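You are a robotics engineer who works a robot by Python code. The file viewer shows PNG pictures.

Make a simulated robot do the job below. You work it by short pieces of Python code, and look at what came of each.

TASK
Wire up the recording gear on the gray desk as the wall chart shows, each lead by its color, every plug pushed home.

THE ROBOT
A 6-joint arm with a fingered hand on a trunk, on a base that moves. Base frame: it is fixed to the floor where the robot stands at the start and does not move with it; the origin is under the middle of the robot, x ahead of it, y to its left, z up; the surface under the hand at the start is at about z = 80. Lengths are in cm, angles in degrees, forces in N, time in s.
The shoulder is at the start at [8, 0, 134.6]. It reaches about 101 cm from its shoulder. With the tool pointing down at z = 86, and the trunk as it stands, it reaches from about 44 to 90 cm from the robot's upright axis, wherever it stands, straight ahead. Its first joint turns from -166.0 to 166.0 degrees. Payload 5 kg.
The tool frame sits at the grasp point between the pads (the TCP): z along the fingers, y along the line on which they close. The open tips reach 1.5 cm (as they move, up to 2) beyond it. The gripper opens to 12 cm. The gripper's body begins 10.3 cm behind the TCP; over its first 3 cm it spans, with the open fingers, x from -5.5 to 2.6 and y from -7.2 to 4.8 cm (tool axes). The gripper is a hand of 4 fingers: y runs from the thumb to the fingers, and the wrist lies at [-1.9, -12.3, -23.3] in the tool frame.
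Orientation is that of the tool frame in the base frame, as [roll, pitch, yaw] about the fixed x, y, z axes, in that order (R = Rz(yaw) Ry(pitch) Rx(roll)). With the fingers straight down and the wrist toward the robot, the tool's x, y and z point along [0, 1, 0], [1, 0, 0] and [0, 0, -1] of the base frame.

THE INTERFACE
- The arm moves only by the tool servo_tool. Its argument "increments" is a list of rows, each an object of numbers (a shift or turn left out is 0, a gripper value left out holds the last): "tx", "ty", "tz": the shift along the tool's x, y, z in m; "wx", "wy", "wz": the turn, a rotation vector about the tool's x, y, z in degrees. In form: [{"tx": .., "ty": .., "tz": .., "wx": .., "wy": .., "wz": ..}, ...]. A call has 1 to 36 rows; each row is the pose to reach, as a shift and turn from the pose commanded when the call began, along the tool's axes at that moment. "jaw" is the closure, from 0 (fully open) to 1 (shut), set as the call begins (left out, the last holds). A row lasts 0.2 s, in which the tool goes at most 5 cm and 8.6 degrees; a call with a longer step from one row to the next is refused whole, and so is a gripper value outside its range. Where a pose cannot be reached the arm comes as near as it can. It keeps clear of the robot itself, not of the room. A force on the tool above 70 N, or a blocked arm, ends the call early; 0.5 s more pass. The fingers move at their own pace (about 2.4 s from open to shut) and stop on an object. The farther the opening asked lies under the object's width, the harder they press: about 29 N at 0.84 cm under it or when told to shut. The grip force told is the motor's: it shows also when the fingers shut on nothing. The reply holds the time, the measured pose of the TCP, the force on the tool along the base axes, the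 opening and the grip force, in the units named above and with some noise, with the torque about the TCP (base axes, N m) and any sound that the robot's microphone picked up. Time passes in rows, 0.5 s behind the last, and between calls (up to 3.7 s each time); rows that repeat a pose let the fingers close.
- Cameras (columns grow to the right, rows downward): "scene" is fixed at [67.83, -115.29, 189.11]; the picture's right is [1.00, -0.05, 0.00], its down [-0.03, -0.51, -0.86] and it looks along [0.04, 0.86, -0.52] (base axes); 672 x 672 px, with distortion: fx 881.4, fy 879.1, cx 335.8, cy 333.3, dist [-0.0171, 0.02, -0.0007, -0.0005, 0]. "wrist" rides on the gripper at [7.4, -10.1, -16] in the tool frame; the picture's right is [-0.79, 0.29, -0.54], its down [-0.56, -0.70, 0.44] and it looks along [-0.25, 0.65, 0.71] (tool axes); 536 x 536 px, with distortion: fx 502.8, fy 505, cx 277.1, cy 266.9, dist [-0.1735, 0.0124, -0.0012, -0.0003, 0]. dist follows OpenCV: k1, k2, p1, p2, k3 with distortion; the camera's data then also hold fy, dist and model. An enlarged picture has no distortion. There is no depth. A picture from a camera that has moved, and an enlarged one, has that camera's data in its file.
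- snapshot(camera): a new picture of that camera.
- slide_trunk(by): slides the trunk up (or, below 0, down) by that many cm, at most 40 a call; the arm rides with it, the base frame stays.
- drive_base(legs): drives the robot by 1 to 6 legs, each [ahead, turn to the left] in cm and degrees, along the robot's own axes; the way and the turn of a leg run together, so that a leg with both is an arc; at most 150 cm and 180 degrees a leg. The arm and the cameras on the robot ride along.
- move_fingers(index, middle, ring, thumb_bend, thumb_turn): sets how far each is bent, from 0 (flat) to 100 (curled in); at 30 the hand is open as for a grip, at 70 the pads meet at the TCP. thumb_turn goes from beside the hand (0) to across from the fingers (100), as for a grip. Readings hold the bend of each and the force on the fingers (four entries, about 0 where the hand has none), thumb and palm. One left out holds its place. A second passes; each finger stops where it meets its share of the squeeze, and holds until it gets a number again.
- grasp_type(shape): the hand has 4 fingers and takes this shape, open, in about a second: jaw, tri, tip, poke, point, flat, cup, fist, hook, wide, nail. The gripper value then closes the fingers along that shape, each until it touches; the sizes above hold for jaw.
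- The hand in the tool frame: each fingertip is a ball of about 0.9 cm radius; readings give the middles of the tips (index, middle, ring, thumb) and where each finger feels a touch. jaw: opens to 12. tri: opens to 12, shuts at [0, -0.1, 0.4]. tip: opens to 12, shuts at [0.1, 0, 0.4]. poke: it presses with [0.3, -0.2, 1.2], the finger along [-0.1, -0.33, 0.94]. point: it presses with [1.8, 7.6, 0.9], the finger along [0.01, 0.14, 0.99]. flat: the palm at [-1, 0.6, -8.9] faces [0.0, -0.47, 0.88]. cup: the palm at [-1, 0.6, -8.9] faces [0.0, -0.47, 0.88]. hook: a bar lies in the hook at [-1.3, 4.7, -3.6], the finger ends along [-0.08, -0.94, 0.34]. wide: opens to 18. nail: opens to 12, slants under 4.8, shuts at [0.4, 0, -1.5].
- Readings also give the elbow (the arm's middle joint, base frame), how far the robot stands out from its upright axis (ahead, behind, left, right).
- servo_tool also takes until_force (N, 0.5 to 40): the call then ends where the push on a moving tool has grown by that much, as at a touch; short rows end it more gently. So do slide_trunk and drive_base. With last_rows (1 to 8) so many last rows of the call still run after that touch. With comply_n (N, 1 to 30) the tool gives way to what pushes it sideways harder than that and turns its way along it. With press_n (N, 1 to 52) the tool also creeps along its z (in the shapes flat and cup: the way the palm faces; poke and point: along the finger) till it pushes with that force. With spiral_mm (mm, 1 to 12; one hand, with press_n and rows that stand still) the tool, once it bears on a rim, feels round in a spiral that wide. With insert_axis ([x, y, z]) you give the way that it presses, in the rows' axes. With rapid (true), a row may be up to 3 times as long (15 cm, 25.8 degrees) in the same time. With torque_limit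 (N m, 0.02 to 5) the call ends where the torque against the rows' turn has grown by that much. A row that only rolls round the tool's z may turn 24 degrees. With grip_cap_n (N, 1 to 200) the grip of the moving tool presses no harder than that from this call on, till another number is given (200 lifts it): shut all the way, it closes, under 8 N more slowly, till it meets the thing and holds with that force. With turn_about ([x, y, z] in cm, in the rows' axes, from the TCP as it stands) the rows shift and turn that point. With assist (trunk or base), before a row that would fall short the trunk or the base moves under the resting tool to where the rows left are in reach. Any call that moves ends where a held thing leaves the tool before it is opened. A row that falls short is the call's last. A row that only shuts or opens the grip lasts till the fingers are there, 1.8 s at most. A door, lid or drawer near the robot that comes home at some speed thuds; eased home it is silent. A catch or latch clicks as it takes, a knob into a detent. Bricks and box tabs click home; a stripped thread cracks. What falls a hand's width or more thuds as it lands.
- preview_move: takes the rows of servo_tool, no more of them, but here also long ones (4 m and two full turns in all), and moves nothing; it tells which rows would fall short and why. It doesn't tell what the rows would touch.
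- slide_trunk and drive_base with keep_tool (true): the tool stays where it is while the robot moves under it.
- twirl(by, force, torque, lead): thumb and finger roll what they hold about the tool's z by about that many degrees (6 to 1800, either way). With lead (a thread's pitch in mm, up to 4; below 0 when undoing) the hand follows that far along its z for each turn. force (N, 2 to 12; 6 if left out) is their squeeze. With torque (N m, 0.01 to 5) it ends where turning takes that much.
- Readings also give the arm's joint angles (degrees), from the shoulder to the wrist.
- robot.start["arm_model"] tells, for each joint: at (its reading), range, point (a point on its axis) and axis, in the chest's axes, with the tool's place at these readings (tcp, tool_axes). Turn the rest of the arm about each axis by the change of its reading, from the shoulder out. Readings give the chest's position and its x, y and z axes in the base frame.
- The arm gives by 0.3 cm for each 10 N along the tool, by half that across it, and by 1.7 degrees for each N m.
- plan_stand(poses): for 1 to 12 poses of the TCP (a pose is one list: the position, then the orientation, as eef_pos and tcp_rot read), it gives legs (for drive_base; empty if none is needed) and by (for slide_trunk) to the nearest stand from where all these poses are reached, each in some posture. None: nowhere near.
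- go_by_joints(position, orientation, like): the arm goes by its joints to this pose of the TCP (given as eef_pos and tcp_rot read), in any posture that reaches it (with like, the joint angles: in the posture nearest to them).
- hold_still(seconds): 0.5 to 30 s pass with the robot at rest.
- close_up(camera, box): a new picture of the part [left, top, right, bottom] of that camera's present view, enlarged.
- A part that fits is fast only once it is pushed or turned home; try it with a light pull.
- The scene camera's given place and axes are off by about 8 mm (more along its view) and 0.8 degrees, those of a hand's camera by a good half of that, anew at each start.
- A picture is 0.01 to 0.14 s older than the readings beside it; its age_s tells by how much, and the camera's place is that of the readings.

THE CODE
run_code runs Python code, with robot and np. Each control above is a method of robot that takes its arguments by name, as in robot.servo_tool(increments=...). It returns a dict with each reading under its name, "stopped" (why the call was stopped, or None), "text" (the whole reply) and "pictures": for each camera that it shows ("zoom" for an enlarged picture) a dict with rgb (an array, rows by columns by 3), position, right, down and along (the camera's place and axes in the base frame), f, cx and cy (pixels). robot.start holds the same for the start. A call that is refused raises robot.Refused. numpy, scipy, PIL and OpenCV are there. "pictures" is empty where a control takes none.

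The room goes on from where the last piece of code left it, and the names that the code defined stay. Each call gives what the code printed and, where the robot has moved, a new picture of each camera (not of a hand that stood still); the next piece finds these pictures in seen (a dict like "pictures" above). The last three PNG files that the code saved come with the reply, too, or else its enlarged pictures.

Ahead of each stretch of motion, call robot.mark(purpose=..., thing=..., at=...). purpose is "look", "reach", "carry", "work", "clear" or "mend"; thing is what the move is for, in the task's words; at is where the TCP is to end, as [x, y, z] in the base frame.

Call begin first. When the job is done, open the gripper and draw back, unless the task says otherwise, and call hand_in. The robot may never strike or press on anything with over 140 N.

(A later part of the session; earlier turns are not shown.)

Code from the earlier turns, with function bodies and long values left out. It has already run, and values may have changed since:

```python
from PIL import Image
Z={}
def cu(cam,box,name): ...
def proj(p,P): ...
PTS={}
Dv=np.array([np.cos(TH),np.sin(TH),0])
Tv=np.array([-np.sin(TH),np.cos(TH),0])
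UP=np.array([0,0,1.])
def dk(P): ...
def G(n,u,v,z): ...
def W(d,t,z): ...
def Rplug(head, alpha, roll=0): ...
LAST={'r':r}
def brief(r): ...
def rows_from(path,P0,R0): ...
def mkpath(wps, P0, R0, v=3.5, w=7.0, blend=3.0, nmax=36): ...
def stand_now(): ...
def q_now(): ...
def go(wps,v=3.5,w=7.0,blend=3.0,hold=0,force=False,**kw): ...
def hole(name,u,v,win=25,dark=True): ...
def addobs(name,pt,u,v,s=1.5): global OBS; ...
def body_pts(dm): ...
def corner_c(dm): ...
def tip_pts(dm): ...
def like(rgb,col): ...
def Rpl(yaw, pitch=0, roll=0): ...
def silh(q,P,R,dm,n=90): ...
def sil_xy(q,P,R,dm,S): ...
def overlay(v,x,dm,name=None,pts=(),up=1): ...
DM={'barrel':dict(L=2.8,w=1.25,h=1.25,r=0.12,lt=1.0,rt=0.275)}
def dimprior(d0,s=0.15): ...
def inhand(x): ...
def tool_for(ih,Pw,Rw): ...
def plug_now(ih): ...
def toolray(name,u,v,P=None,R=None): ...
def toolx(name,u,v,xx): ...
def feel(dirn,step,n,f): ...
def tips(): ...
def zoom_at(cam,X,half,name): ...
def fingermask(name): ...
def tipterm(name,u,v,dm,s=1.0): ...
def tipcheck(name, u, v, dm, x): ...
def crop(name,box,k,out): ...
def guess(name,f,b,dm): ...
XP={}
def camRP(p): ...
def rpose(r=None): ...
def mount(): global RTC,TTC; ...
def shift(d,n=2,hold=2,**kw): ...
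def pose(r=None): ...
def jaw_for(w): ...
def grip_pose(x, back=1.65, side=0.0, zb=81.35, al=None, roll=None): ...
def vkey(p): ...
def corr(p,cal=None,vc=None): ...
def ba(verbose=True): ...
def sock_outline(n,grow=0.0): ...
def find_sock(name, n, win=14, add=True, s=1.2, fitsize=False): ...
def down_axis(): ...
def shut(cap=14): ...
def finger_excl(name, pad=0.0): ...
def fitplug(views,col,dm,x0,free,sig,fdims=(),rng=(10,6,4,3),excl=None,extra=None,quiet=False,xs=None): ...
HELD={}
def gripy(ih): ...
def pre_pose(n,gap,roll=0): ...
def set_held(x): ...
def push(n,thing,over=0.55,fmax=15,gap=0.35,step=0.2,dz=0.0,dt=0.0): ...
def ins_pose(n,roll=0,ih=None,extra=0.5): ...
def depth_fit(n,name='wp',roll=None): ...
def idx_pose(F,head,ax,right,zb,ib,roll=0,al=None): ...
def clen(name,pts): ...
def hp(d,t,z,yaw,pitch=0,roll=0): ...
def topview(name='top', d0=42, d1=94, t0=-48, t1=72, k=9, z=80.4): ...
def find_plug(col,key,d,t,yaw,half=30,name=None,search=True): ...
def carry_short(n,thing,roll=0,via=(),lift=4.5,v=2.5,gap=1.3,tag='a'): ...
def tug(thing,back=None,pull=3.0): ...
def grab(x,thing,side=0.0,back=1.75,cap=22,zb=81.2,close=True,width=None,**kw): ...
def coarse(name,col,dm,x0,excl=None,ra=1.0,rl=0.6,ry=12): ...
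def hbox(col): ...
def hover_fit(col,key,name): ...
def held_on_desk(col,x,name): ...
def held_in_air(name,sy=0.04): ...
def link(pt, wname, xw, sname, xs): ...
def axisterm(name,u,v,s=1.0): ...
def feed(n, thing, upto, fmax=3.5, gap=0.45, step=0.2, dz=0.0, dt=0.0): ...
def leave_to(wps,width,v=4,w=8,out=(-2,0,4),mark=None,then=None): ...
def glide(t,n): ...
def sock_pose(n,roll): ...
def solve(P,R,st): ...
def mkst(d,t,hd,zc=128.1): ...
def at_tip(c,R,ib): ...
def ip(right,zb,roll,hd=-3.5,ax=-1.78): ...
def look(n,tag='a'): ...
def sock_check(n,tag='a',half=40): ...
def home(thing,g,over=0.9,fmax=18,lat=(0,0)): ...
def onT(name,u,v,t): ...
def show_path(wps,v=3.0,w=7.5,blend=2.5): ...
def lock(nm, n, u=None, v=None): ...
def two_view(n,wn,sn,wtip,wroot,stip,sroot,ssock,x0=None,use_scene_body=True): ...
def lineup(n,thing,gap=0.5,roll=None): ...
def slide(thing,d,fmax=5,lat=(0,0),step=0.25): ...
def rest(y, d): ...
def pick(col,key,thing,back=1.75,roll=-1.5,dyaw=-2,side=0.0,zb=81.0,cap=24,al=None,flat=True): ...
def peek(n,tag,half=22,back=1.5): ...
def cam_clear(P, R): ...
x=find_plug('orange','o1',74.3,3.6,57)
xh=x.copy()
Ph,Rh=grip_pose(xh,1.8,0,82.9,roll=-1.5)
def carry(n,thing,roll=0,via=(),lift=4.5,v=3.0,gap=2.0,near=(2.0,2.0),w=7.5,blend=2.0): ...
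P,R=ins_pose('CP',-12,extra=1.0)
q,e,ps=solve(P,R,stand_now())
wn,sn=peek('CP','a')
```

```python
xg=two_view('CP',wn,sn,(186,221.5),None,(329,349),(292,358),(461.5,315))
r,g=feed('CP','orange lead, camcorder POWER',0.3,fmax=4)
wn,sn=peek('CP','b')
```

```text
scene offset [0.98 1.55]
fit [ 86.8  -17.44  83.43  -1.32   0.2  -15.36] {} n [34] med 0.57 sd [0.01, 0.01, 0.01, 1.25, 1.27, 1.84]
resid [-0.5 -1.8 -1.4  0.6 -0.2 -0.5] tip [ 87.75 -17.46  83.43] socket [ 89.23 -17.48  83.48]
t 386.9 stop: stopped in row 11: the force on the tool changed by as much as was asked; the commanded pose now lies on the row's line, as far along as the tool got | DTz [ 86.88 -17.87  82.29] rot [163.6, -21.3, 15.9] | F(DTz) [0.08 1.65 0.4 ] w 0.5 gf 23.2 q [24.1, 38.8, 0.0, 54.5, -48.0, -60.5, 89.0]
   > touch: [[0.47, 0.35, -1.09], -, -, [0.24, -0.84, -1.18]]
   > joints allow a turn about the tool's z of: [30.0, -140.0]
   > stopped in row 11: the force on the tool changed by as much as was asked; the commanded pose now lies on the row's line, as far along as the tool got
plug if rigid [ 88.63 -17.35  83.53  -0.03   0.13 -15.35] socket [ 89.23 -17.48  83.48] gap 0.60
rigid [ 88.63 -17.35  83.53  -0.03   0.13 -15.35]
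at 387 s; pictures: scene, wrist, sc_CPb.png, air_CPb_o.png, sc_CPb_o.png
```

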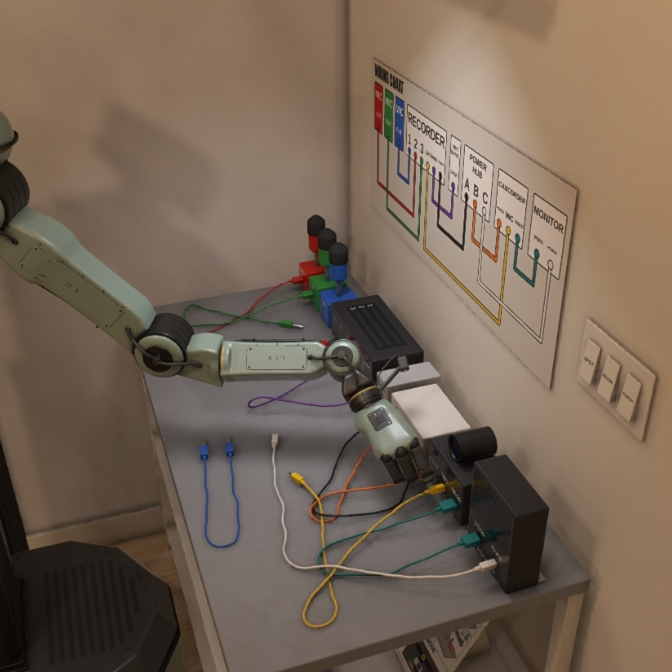

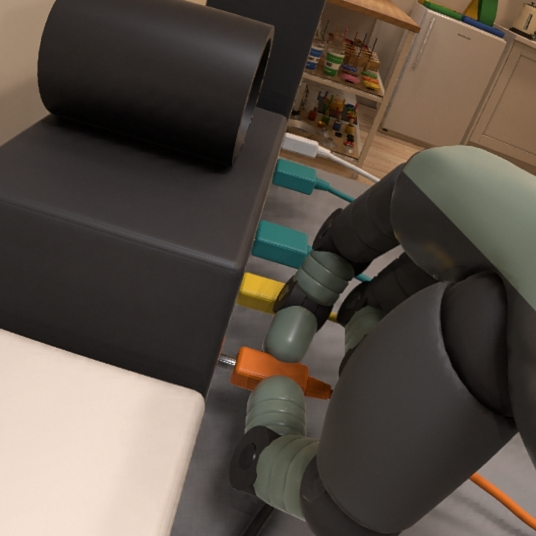

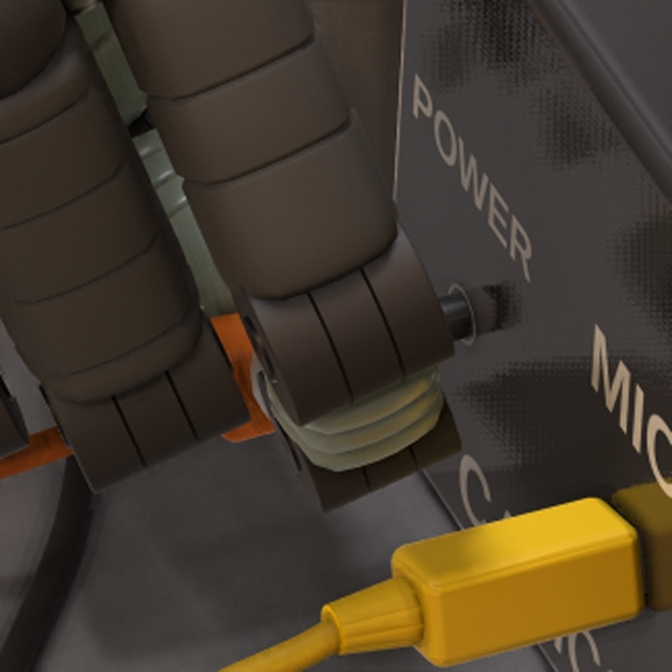

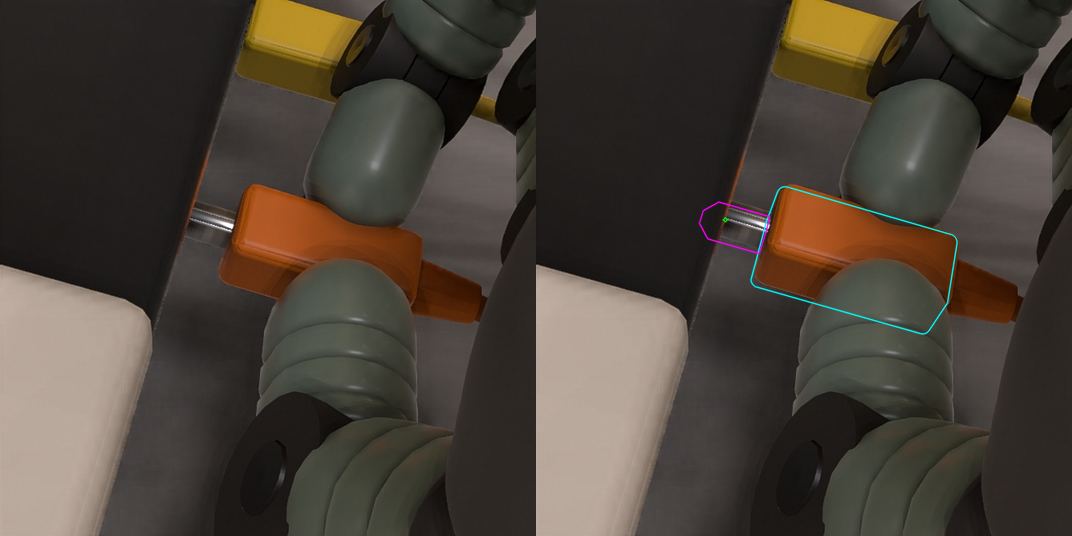

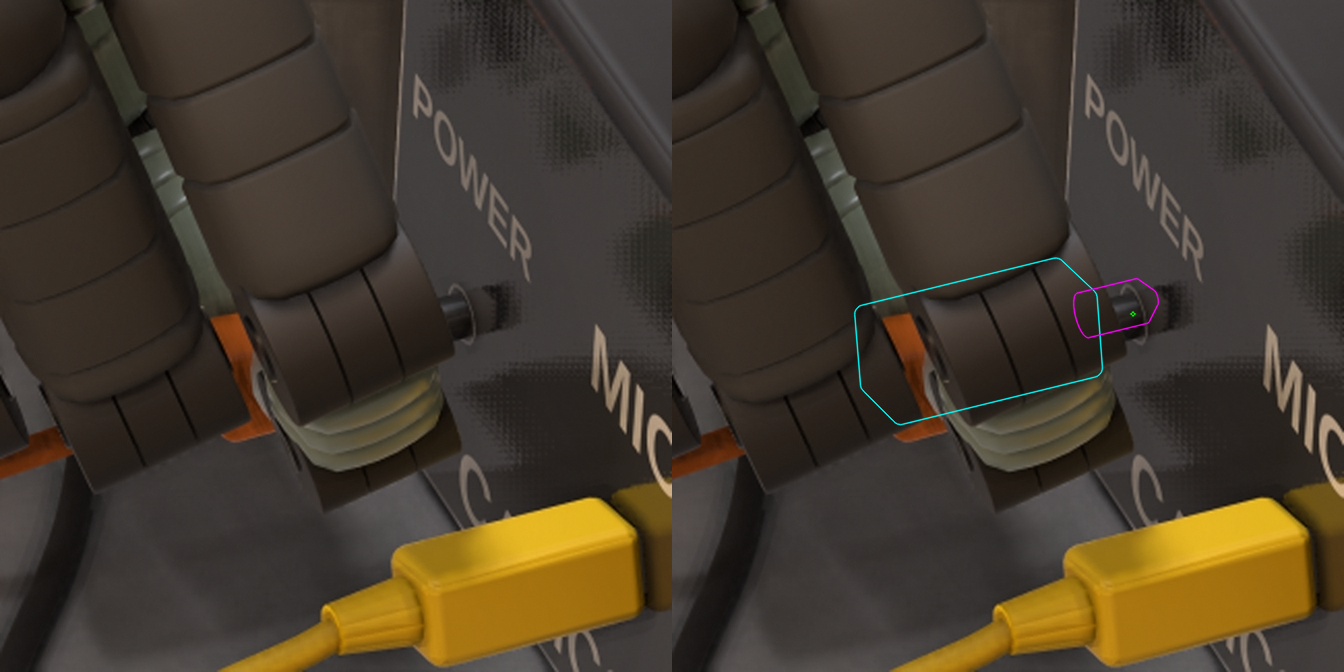

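```python
ok=home('orange lead, camcorder POWER',0.65,over=1.0,fmax=15)
zoom_at('scene',PTS['CP']-1.5*Dv,22,'sc');cu('wrist',[150,290,350,470],'wp')
if ok:
    r=tug('orange lead');tips();print(plug_now(HELD['ih']))
```

```text
t 389.2 stop: stopped in row 9: the force on the tool changed by as much as was asked; the commanded pose now lies on the row's line, as far along as the tool got | DTz [ 87.59 -17.95  82.46] rot [163.5, -21.3, 15.8] | F(DTz) [-3.71  1.54  1.2 ] w 0.5 gf 22.8 q [23.8, 40.4, 0.0, 51.5, -48.8, -59.9, 90.4]
   > touch: [[0.42, 0.5, -1.06], -, -, [0.59, -0.84, -1.21]]
   > joints allow a turn about the tool's z of: [30.0, -140.0]
   > heard: snap
   > stopped in row 9: the force on the tool changed by as much as was asked; the commanded pose now lies on the row's line, as far along as the tool got
tips [[87.52, -18.48, 84.15], [87.44, -15.97, 83.66]] [0.66, 0.99, -1.37] [0.36, -1.53, -1.69] [19.4, 0.1, 0.0, 0.1, 21.7, 0.1]
touch [[87.46, -18.1, 83.66], None, None, [87.73, -16.77, 83.5]]
plug if rigid [ 89.28 -17.39  83.58  -0.23   0.04 -15.43]
t 390.3 stop: None | DTz [ 87.5  -17.9   82.39] rot [163.5, -21.2, 15.9] | F(DTz) [ 4.92  0.39 -0.2 ] w 0.44 gf 23.0 q [23.8, 40.1, 0.0, 52.4, -48.5, -60.2, 89.8]
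   > mean force: [4.48, 2.07, 0.2]
   > touch: [[0.44, 0.44, -1.08], -, -, [0.37, -0.8, -1.17]]
   > joints allow a turn about the tool's z of: [30.0, -140.0]
tips [[87.52, -18.44, 84.17], [87.43, -15.93, 83.68]] [0.66, 0.99, -1.37] [0.36, -1.53, -1.69] [18.8, 0.1, 0.0, 0.1, 19.4, 0.0]
touch [[87.48, -18.0, 83.68], None, None, [87.53, -16.78, 83.41]]
[ 89.28 -17.35  83.59  -0.1   -0.02 -15.39]
at 390 s; pictures: scene, wrist, sc.png, wp.png
```

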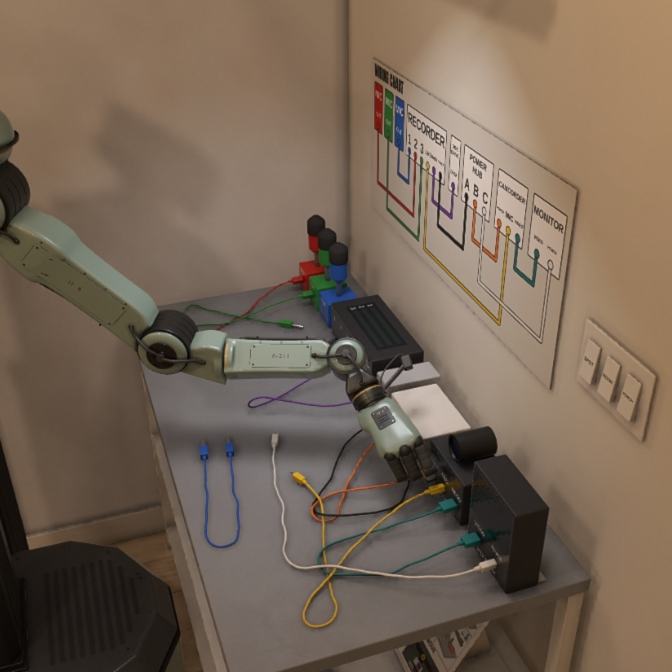

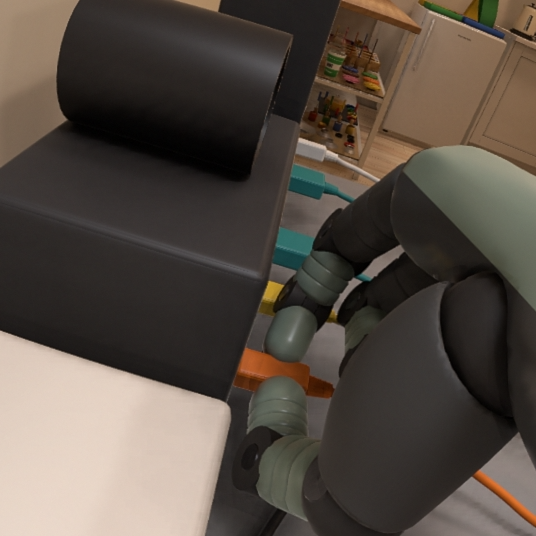

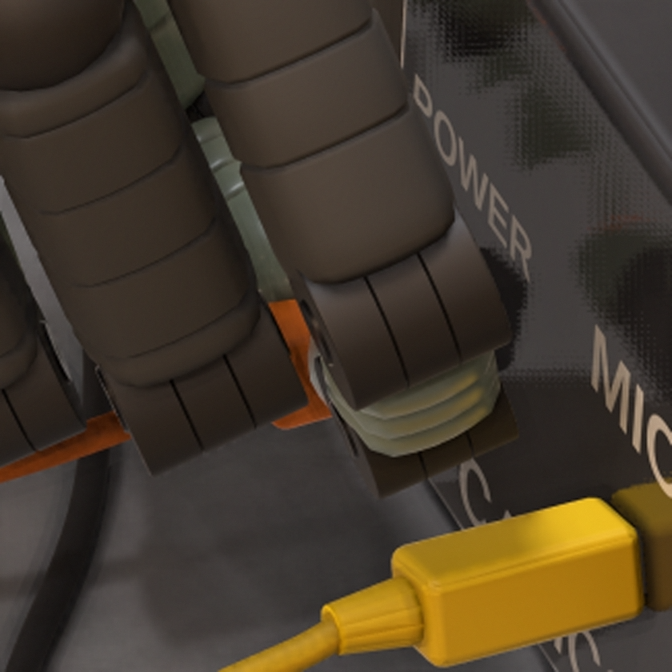

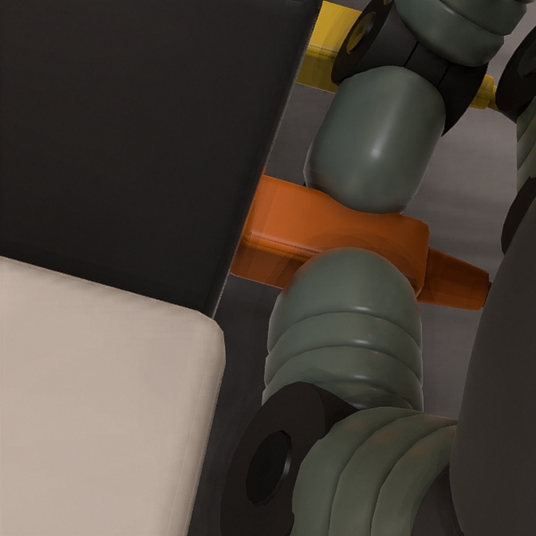

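```python
Ph,Rh=grip_pose(np.array([84.0,-6.5,80.55,45,0,0]),1.8,0,88.0,roll=-1.5)
r=leave_to([(Ph,Rh)],2.1,out=(-2.5,0,3.5),mark='black lead');tips()
topview(k=13,d0=52,d1=92,t0=-40,t1=30)
zoom_at('scene',W(85,-8,81),36,'s_k')
```

```text
t 392.6 stop: None | DTz [ 87.53 -17.91  82.39] rot [163.6, -21.2, 15.8] | F(DTz) [ 0.08 -0.76 -0.1 ] w 2.28 gf 0.0 q [23.7, 40.3, 0.0, 51.9, -48.6, -60.2, 90.1]
   > mean force: [0.09, 0.34, -0.12]
   > joints allow a turn about the tool's z of: [30.0, -140.0]
t 395.1 stop: None | DTz [82.73 -7.67 86.56] rot [178.4, -20.0, 62.6] | F(DTz) [-0.79 -0.18  0.2 ] w 2.22 gf 0.1 q [35.0, 29.1, 0.0, 85.5, 10.3, -73.1, 16.3]
   > joints allow a turn about the tool's z of: [110.0, -90.0]
tips [[83.99, -9.31, 88.05], [81.05, -6.52, 88.09]] [0.37, 2.03, -1.56] [0.33, -2.02, -1.72] [0.0, 0.0, 0.1, 0.1, 0.0, 0.0]
at 395 s; pictures: scene, wrist, top.png, s_k.png
```

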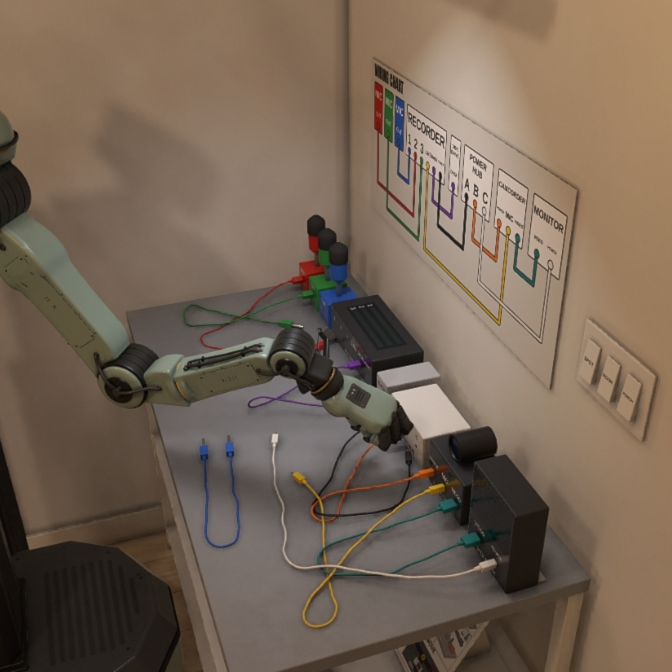

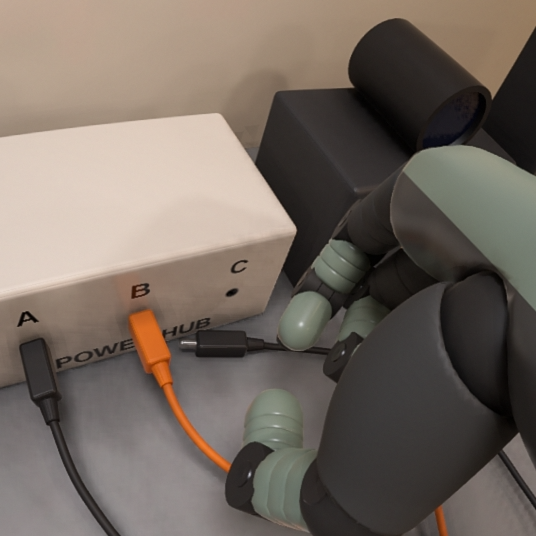

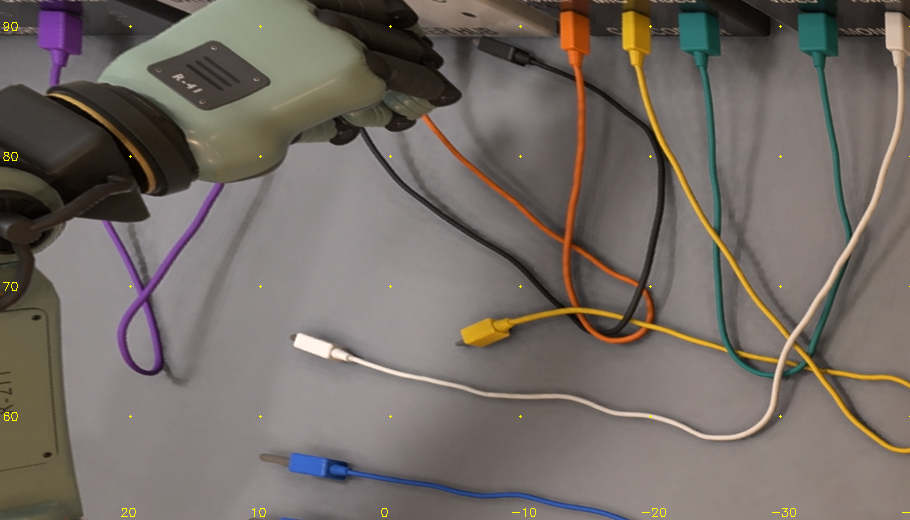

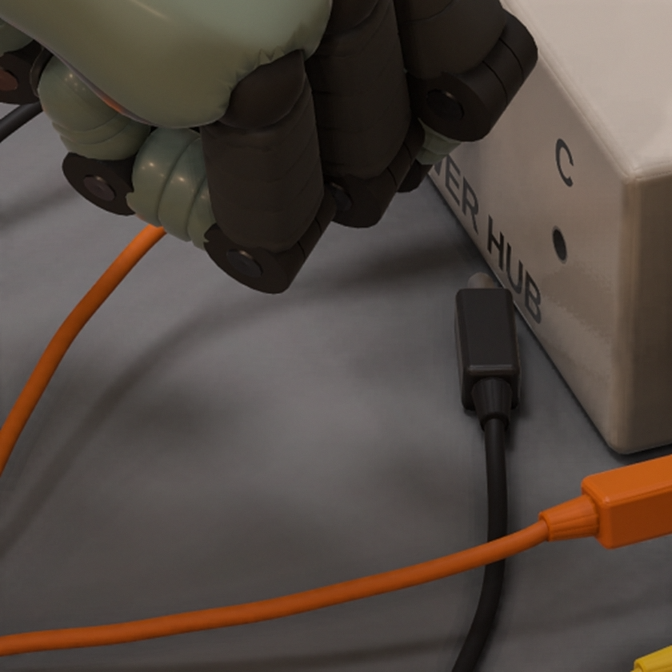

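```python
dm=DM['barrel'];zoom_at('wrist',W(87.6,-9,80.5),95,'w_k2')
x=coarse('w_k2','black',dm,np.array([88.2,-7.6,80.55,70,0,0]));x,_=fitplug(['w_k2'],'black',dm,x,[0,1,3],[.5,.5,6],rng=(10,6,3));XP['k2']=x;overlay('w_k2',x,dm)
zoom_at('wrist',PTS['C'],45,'w_C_k');find_sock('w_C_k','C',win=28)
for uv in[(495,425),(497,470),(497,520),(490,600),(470,660)]:print(dk(G('s_k',*uv,80.35)))
Image.open('w_k2_o.png').save('w_k2_o.png')
```

```text
fit [88.4  -7.69 80.55 70.39  0.    0.  ] {} n [77] med 0.25 sd [0.01, 0.02, 0.53]
w_C_k C score 1.12 shift 7.9 4.8 [280.4 275.3]
[ 87.32 -10.99  80.35]
[ 86.8  -12.3   80.35]
[ 86.19 -13.73  80.35]
[ 85.1  -15.91  80.35]
[ 84.02 -17.42  80.35]
at 395 s; pictures: w_k2.png, w_C_k.png, w_k2_o.png
```

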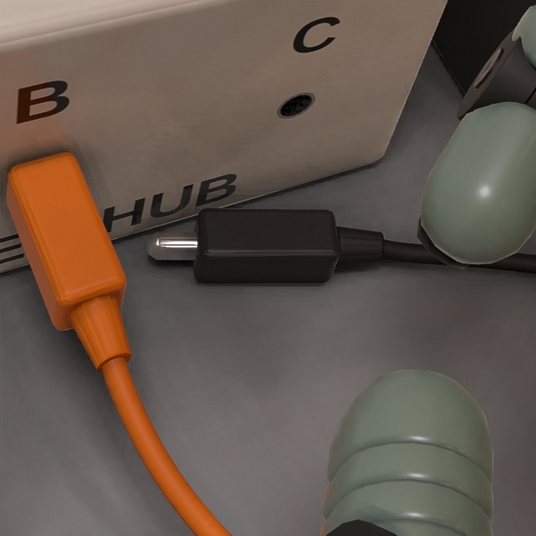

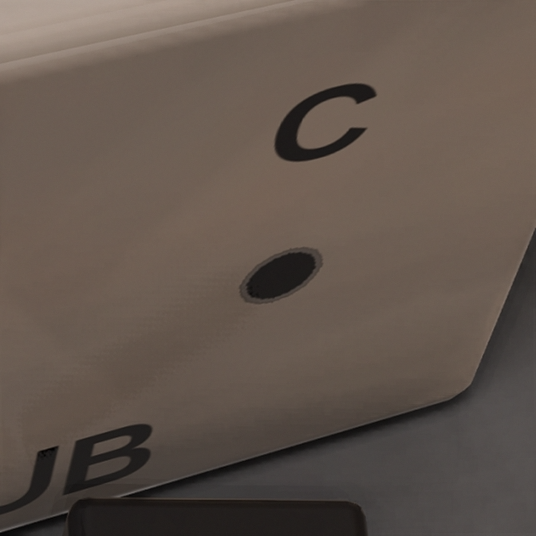

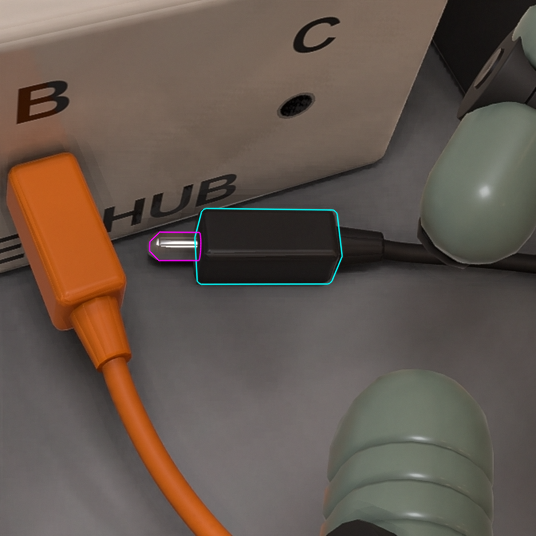

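```python
Rn=Rplug(28,10,-18);ib=[0.41,0.11,0.41]
wp=[at_tip(W(87.3,-13.1,85.0),Rn,ib),at_tip(W(87.7,-13.2,81.0),Rn,ib)]
robot.mark(purpose='mend',thing='black lead, away from the hub',at=[float(a) for a in wp[-1][0]])
r=brief(robot.grasp_type(shape='poke'))
r=go(wp,v=1.2,w=6,blend=0.8,until_force=4);tips()
zoom_at('scene',W(86,-12,81.5),36,'s_n');zoom_at('wrist',W(87,-11,80.8),130,'w_n')
```

```text
t 396.7 stop: None | DTz [82.69 -7.61 86.53] rot [178.3, -19.9, 62.4] | F(DTz) [-0.08  0.44  0.6 ] w 0.01 gf 0.0 q [34.9, 29.0, 0.0, 85.6, 10.1, -73.2, 16.5]
t 401.5 stop: None | DTz [ 87.36 -13.2   81.26] rot [161.9, -9.5, 48.2] | F(DTz) [-0.62 -0.33 -1.2 ] w 0.01 gf 0.0 q [26.5, 30.5, 0.0, 68.7, -27.1, -49.5, 44.5]
   > joints allow a turn about the tool's z of: [70.0, -110.0]
tips [[87.71, -13.12, 81.03], [86.45, -11.7, 85.66]] [0.36, -0.14, 0.25] [0.78, -0.47, -4.72] [0.1, 0.0, 0.0, 0.0, 0.0, 0.1]
at 401 s; pictures: scene, wrist, s_n.png, w_n.png
```

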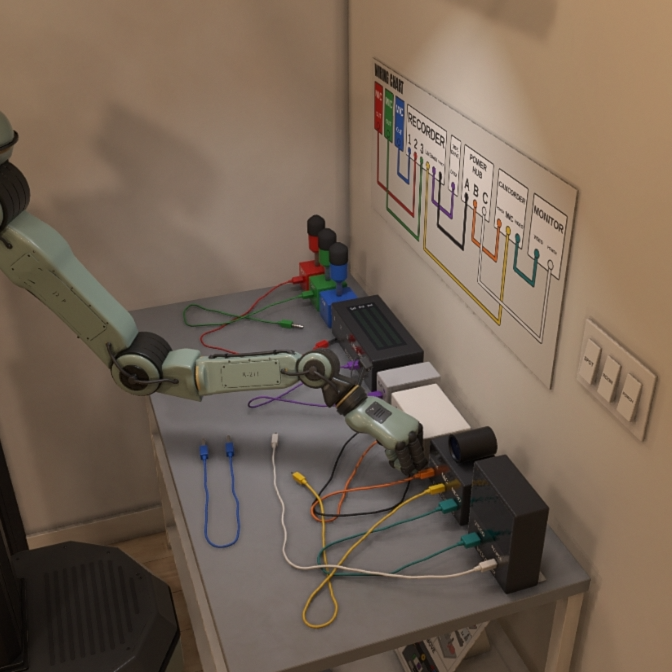

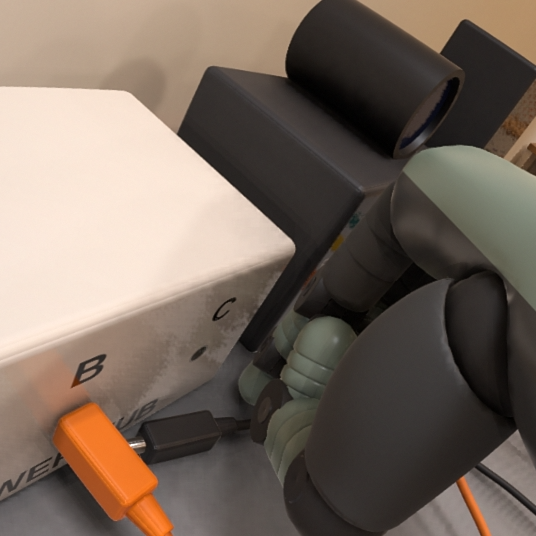

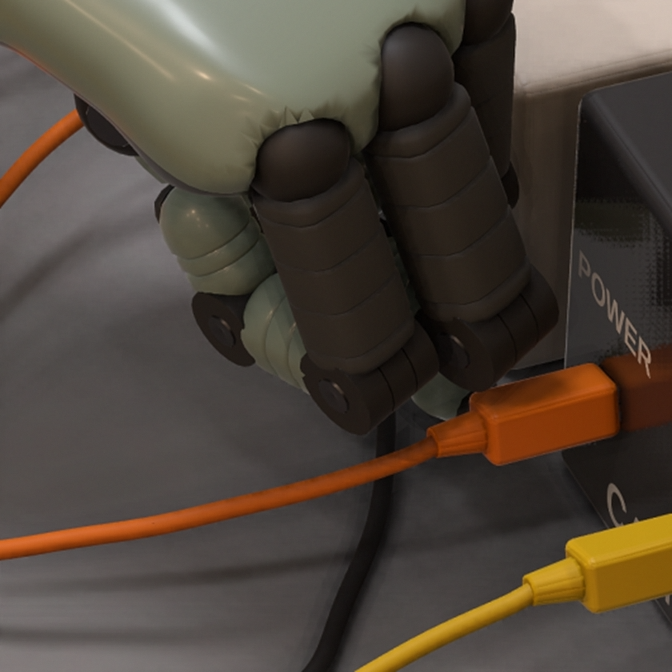

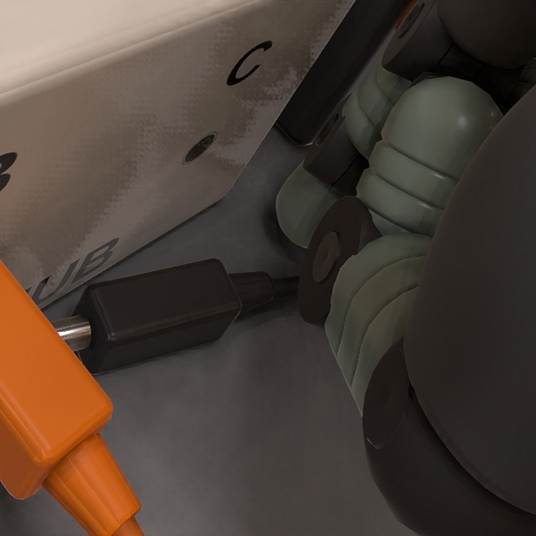

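```python
ib=LAST['r']['fingertips'][0]
wp=[at_tip(W(85.6,-12.3,80.97),Rn,ib),at_tip(W(82.0,-11.9,80.97),Rn,ib)]
robot.mark(purpose='mend',thing='black lead, away from the hub',at=[float(a) for a in wp[-1][0]])
r=go(wp,v=0.6,w=5,blend=0.8,until_force=6);tips()
zoom_at('scene',W(83,-11,81.5),36,'s_n');zoom_at('wrist',W(84,-9,80.8),130,'w_n')
```

```text
t 404.4 stop: None | DTz [ 81.66 -12.03  81.19] rot [161.8, -9.6, 47.6] | F(DTz) [-0.18  0.79  0.4 ] w 0.01 gf 0.1 q [27.9, 21.8, 0.0, 82.8, -24.4, -53.8, 40.5]
   > joints allow a turn about the tool's z of: [100.0, -140.0]
tips [[82.21, -12.13, 80.91], [80.69, -10.31, 85.78]] [0.4, 0.27, 0.47] [0.85, -0.43, -4.89] [0.0, 0.0, 0.0, 0.1, 0.1, 0.1]
at 405 s; pictures: scene, wrist, s_n.png, w_n.png
```

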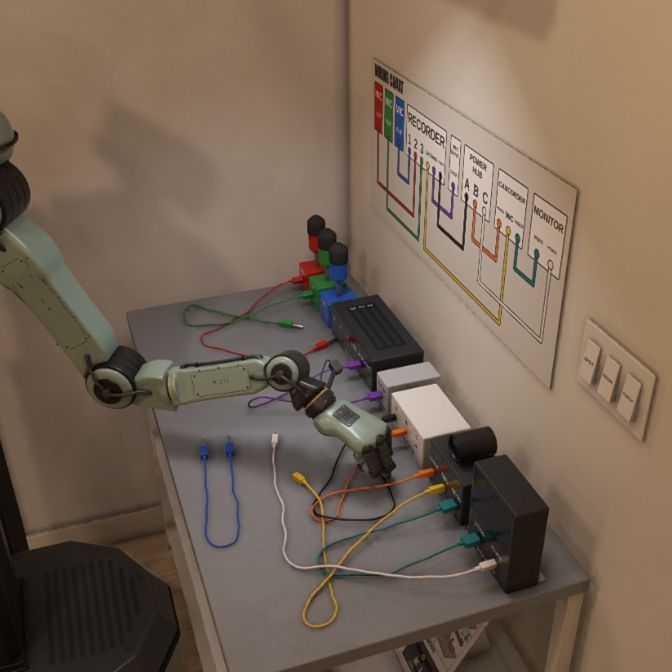

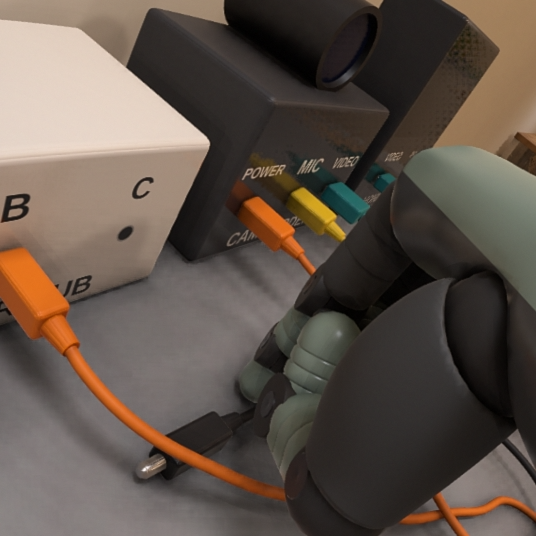

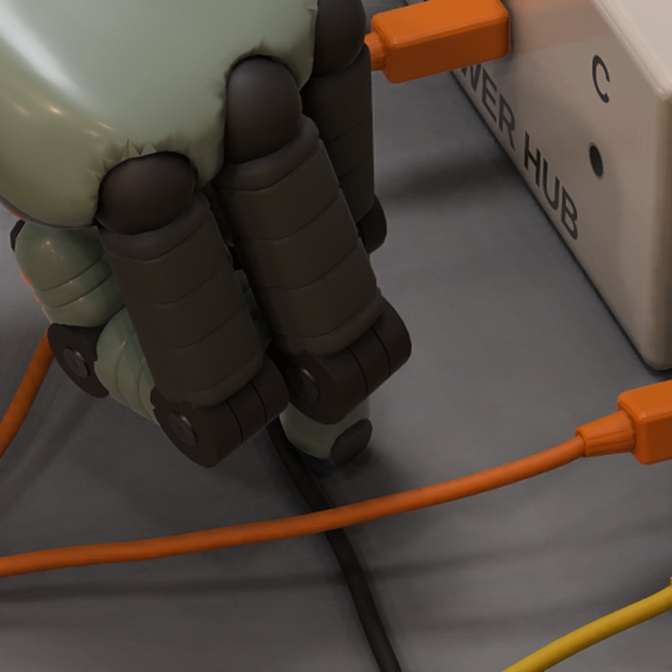

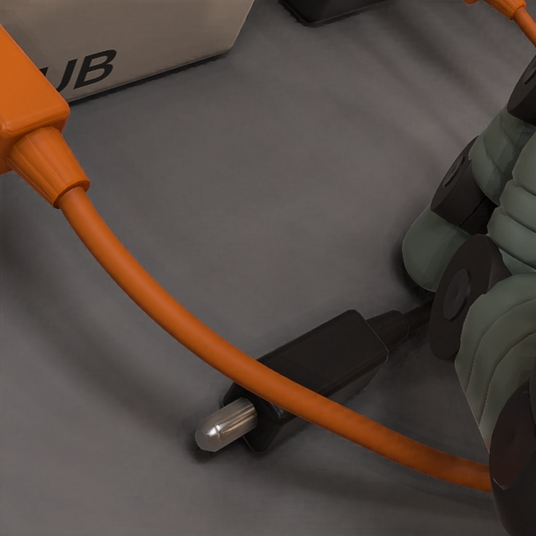

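```python
P0,R0=pose()
Ph,Rh=grip_pose(np.array([81.5,-7.3,80.55,85,0,0]),1.8,0,88.5,roll=0)
robot.mark(purpose='reach',thing='black lead',at=[float(a) for a in Ph])
r=go([(P0+0.8*Dv+[0,0,0.3],R0),(P0+1.0*Dv+[0,0,4.5],R0),(Ph,Rh)],v=2,w=8,blend=0.8)
zoom_at('scene',W(81.5,-8.5,80.6),30,'s_n');zoom_at('wrist',W(81.5,-8.5,80.6),100,'w_n')
```

```text
t 407.7 stop: None | DTz [81.38 -8.83 86.91] rot [-179.9, -19.9, 102.0] | F(DTz) [-0.57  0.17 -0.1 ] w 0.01 gf 0.1 q [42.7, 43.3, 0.0, 61.1, 36.2, -84.3, -29.2]
   > joints allow a turn about the tool's z of: [120.0, -30.0]
at 408 s; pictures: scene, wrist, s_n.png, w_n.png
```

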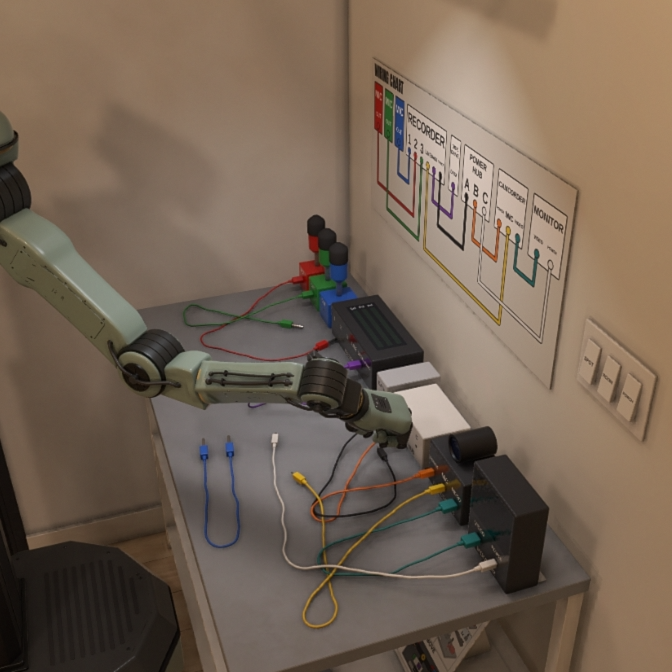

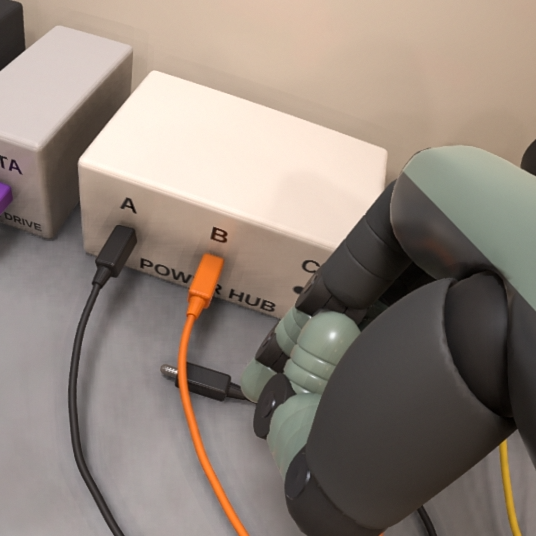

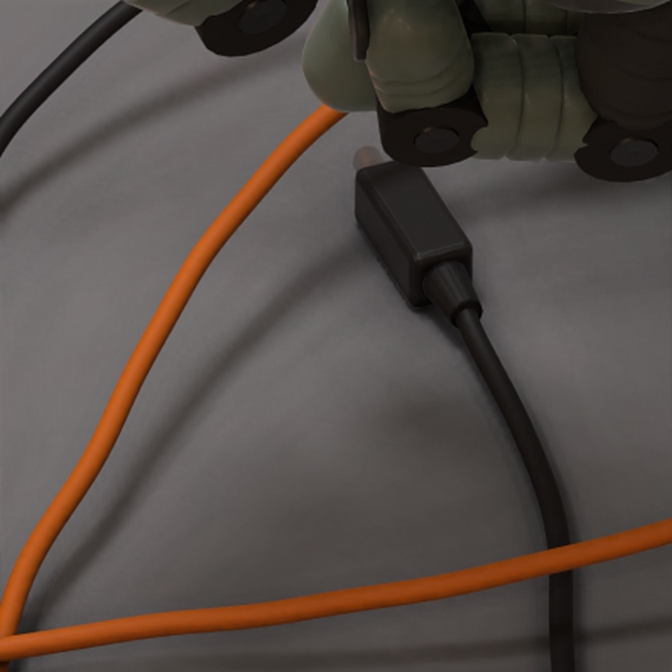

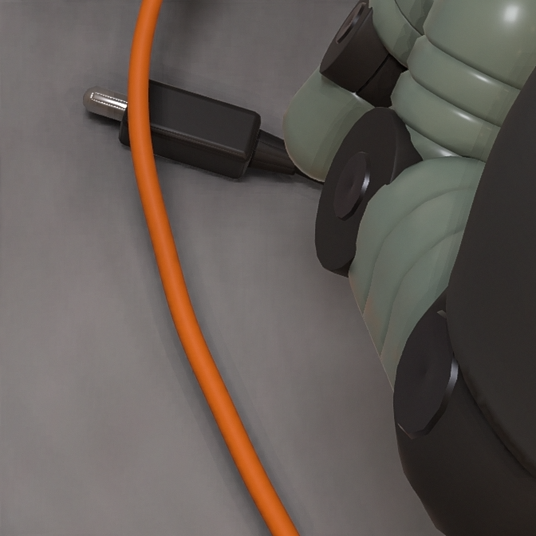

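```python
x=find_plug('black','k2',81.3,-5.4,92)
xh=x.copy();xh[3]-=2
Ph,Rh=grip_pose(xh,2.0,0,84.2,roll=0.5)
robot.mark(purpose='reach',thing='black lead',at=[float(a) for a in Ph])
P0,R0=pose()
r=go([(P0-1.3*Dv+1.2*Tv,Rh)],v=1.2,w=4)
r=brief(robot.grasp_type(shape='nail'))
P0,R0=pose()
path=[(P0,R0)]*7+mkpath([(Ph,Rh)],P0,R0,0.8,4)+[(Ph,Rh)]
r=brief(robot.servo_tool(increments=rows_from(path,P0,R0),jaw=jaw_for(2.1)));tips()
hover_fit('black','k2','h_k2')
```

```text
fit [83.58 -4.93 80.55 92.75  0.    0.  ] {} n [60] med 0.94 sd [0.02, 0.03, 0.58]
t 408.8 stop: None | DTz [80.23 -7.75 86.87] rot [-179.9, -19.7, 107.3] | F(DTz) [0.62 0.33 0.  ] w 0.01 gf 0.1 q [43.0, 42.7, 0.0, 62.3, 37.8, -87.7, -33.3]
   > joints allow a turn about the tool's z of: [130.0, -30.0]
t 409.7 stop: None | DTz [80.24 -7.76 86.89] rot [-179.9, -19.9, 107.3] | F(DTz) [ 0.13 -0.25 -1.3 ] w 10.8 gf 0.1 q [43.0, 42.8, 0.0, 62.1, 37.9, -87.8, -33.2]
t 415.6 stop: None | DTz [83.22 -6.99 83.52] rot [177.3, -19.6, 108.4] | F(DTz) [-21.35  -0.13  15.3 ] w 1.69 gf 0.1 q [41.0, 44.9, 0.0, 51.0, 39.6, -78.0, -38.4]
   > touch: [[0.17, 6.28, -3.98], -, -, -]
   > joints allow a turn about the tool's z of: [110.0, -10.0]
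tips [[84.76, -7.1, 85.04], [81.02, -7.26, 84.97]] [0.36, 1.73, -1.47] [0.28, -2.01, -1.6] [26.8, 0.1, 0.1, 0.0, 0.0, 0.1]
touch [[89.22, -8.07, 87.53], None, None, None]
fit [83.51 -4.59 80.55 91.13  0.    0.  ] {} n [41] med 0.15 sd [0.02, 0.01, 0.64]
moved by [-0.06  0.34  0.   -1.61  0.    0.  ]
at 416 s; pictures: scene, wrist, s_k2_o.png, h_k2.png, h_k2_o.png
```

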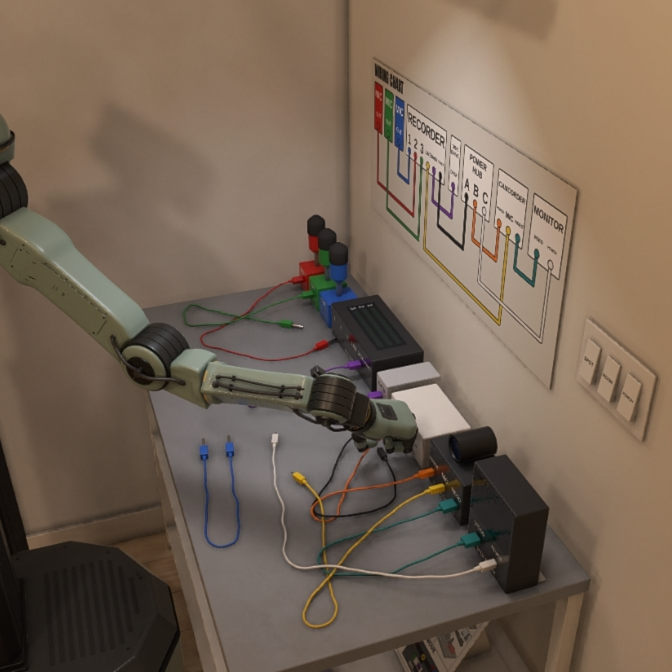

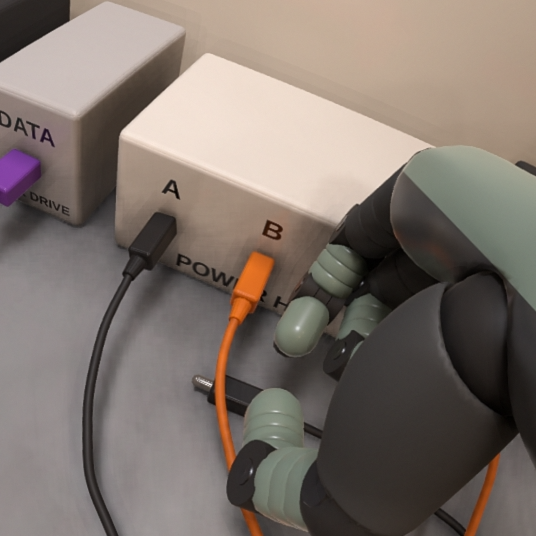

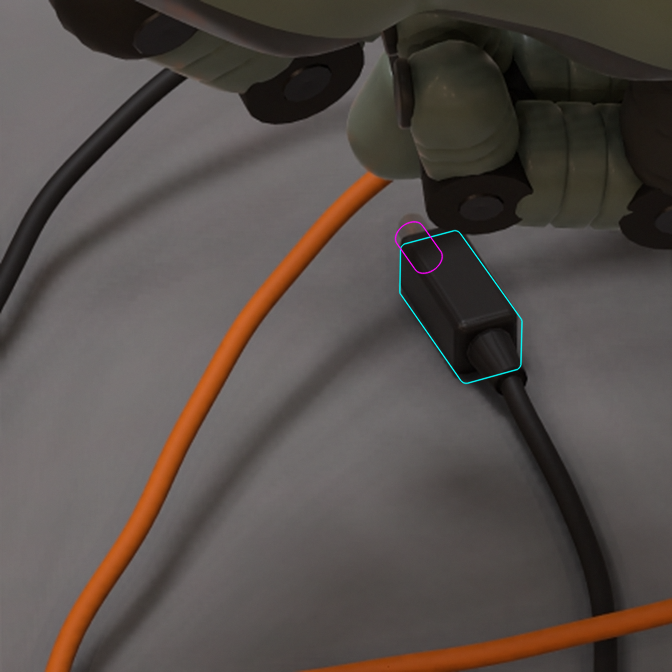

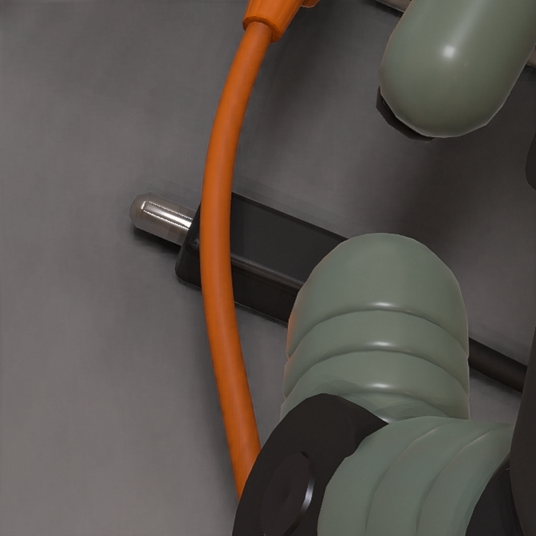

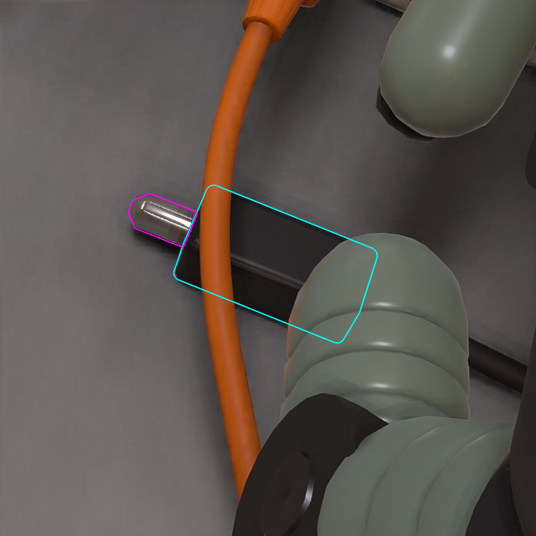

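```python
P0,R0=pose();robot.mark(purpose='mend',thing='black lead, knuckle off the hub',at=[float(a) for a in P0-0.9*Dv])
r=shift(-1.5*Dv+0.5*UP,3,2);tips()
zoom_at('scene',PTS['C'],30,'s_C');print(proj(corr(Z['s_C']),PTS['C']));overlay('s_C',XP['k2'],DM['barrel'],pts=[PTS['C'],PTS['B'],PTS['A']])
hover_fit('black','k2','h_k2')
Image.open('s_C_o.png').save('s_C_o.png')
```

```text
t 417.1 stop: None | DTz [82.36 -6.7  83.19] rot [-179.2, -20.1, 107.5] | F(DTz) [ 0.63  0.02 -0.2 ] w 2.34 gf 0.0 q [41.0, 44.5, 0.0, 52.7, 37.6, -81.4, -36.4]
   > mean force: [-0.76, -0.51, 0.29]
   > joints allow a turn about the tool's z of: [110.0, -20.0]
tips [[84.23, -6.75, 84.7], [80.14, -7.01, 84.81]] [0.44, 2.09, -1.48] [0.28, -2.01, -1.6] [0.0, 0.1, 0.0, 0.1, 0.1, 0.0]
[[346.47 336.69]]
fit [83.5  -4.57 80.55 91.97  0.    0.  ] {} n [49] med 0.6 sd [0.02, 0.01, 0.73]
moved by [-0.01  0.02  0.    0.83  0.    0.  ]
at 417 s; pictures: scene, wrist, h_k2.png, h_k2_o.png, s_C_o.png
```

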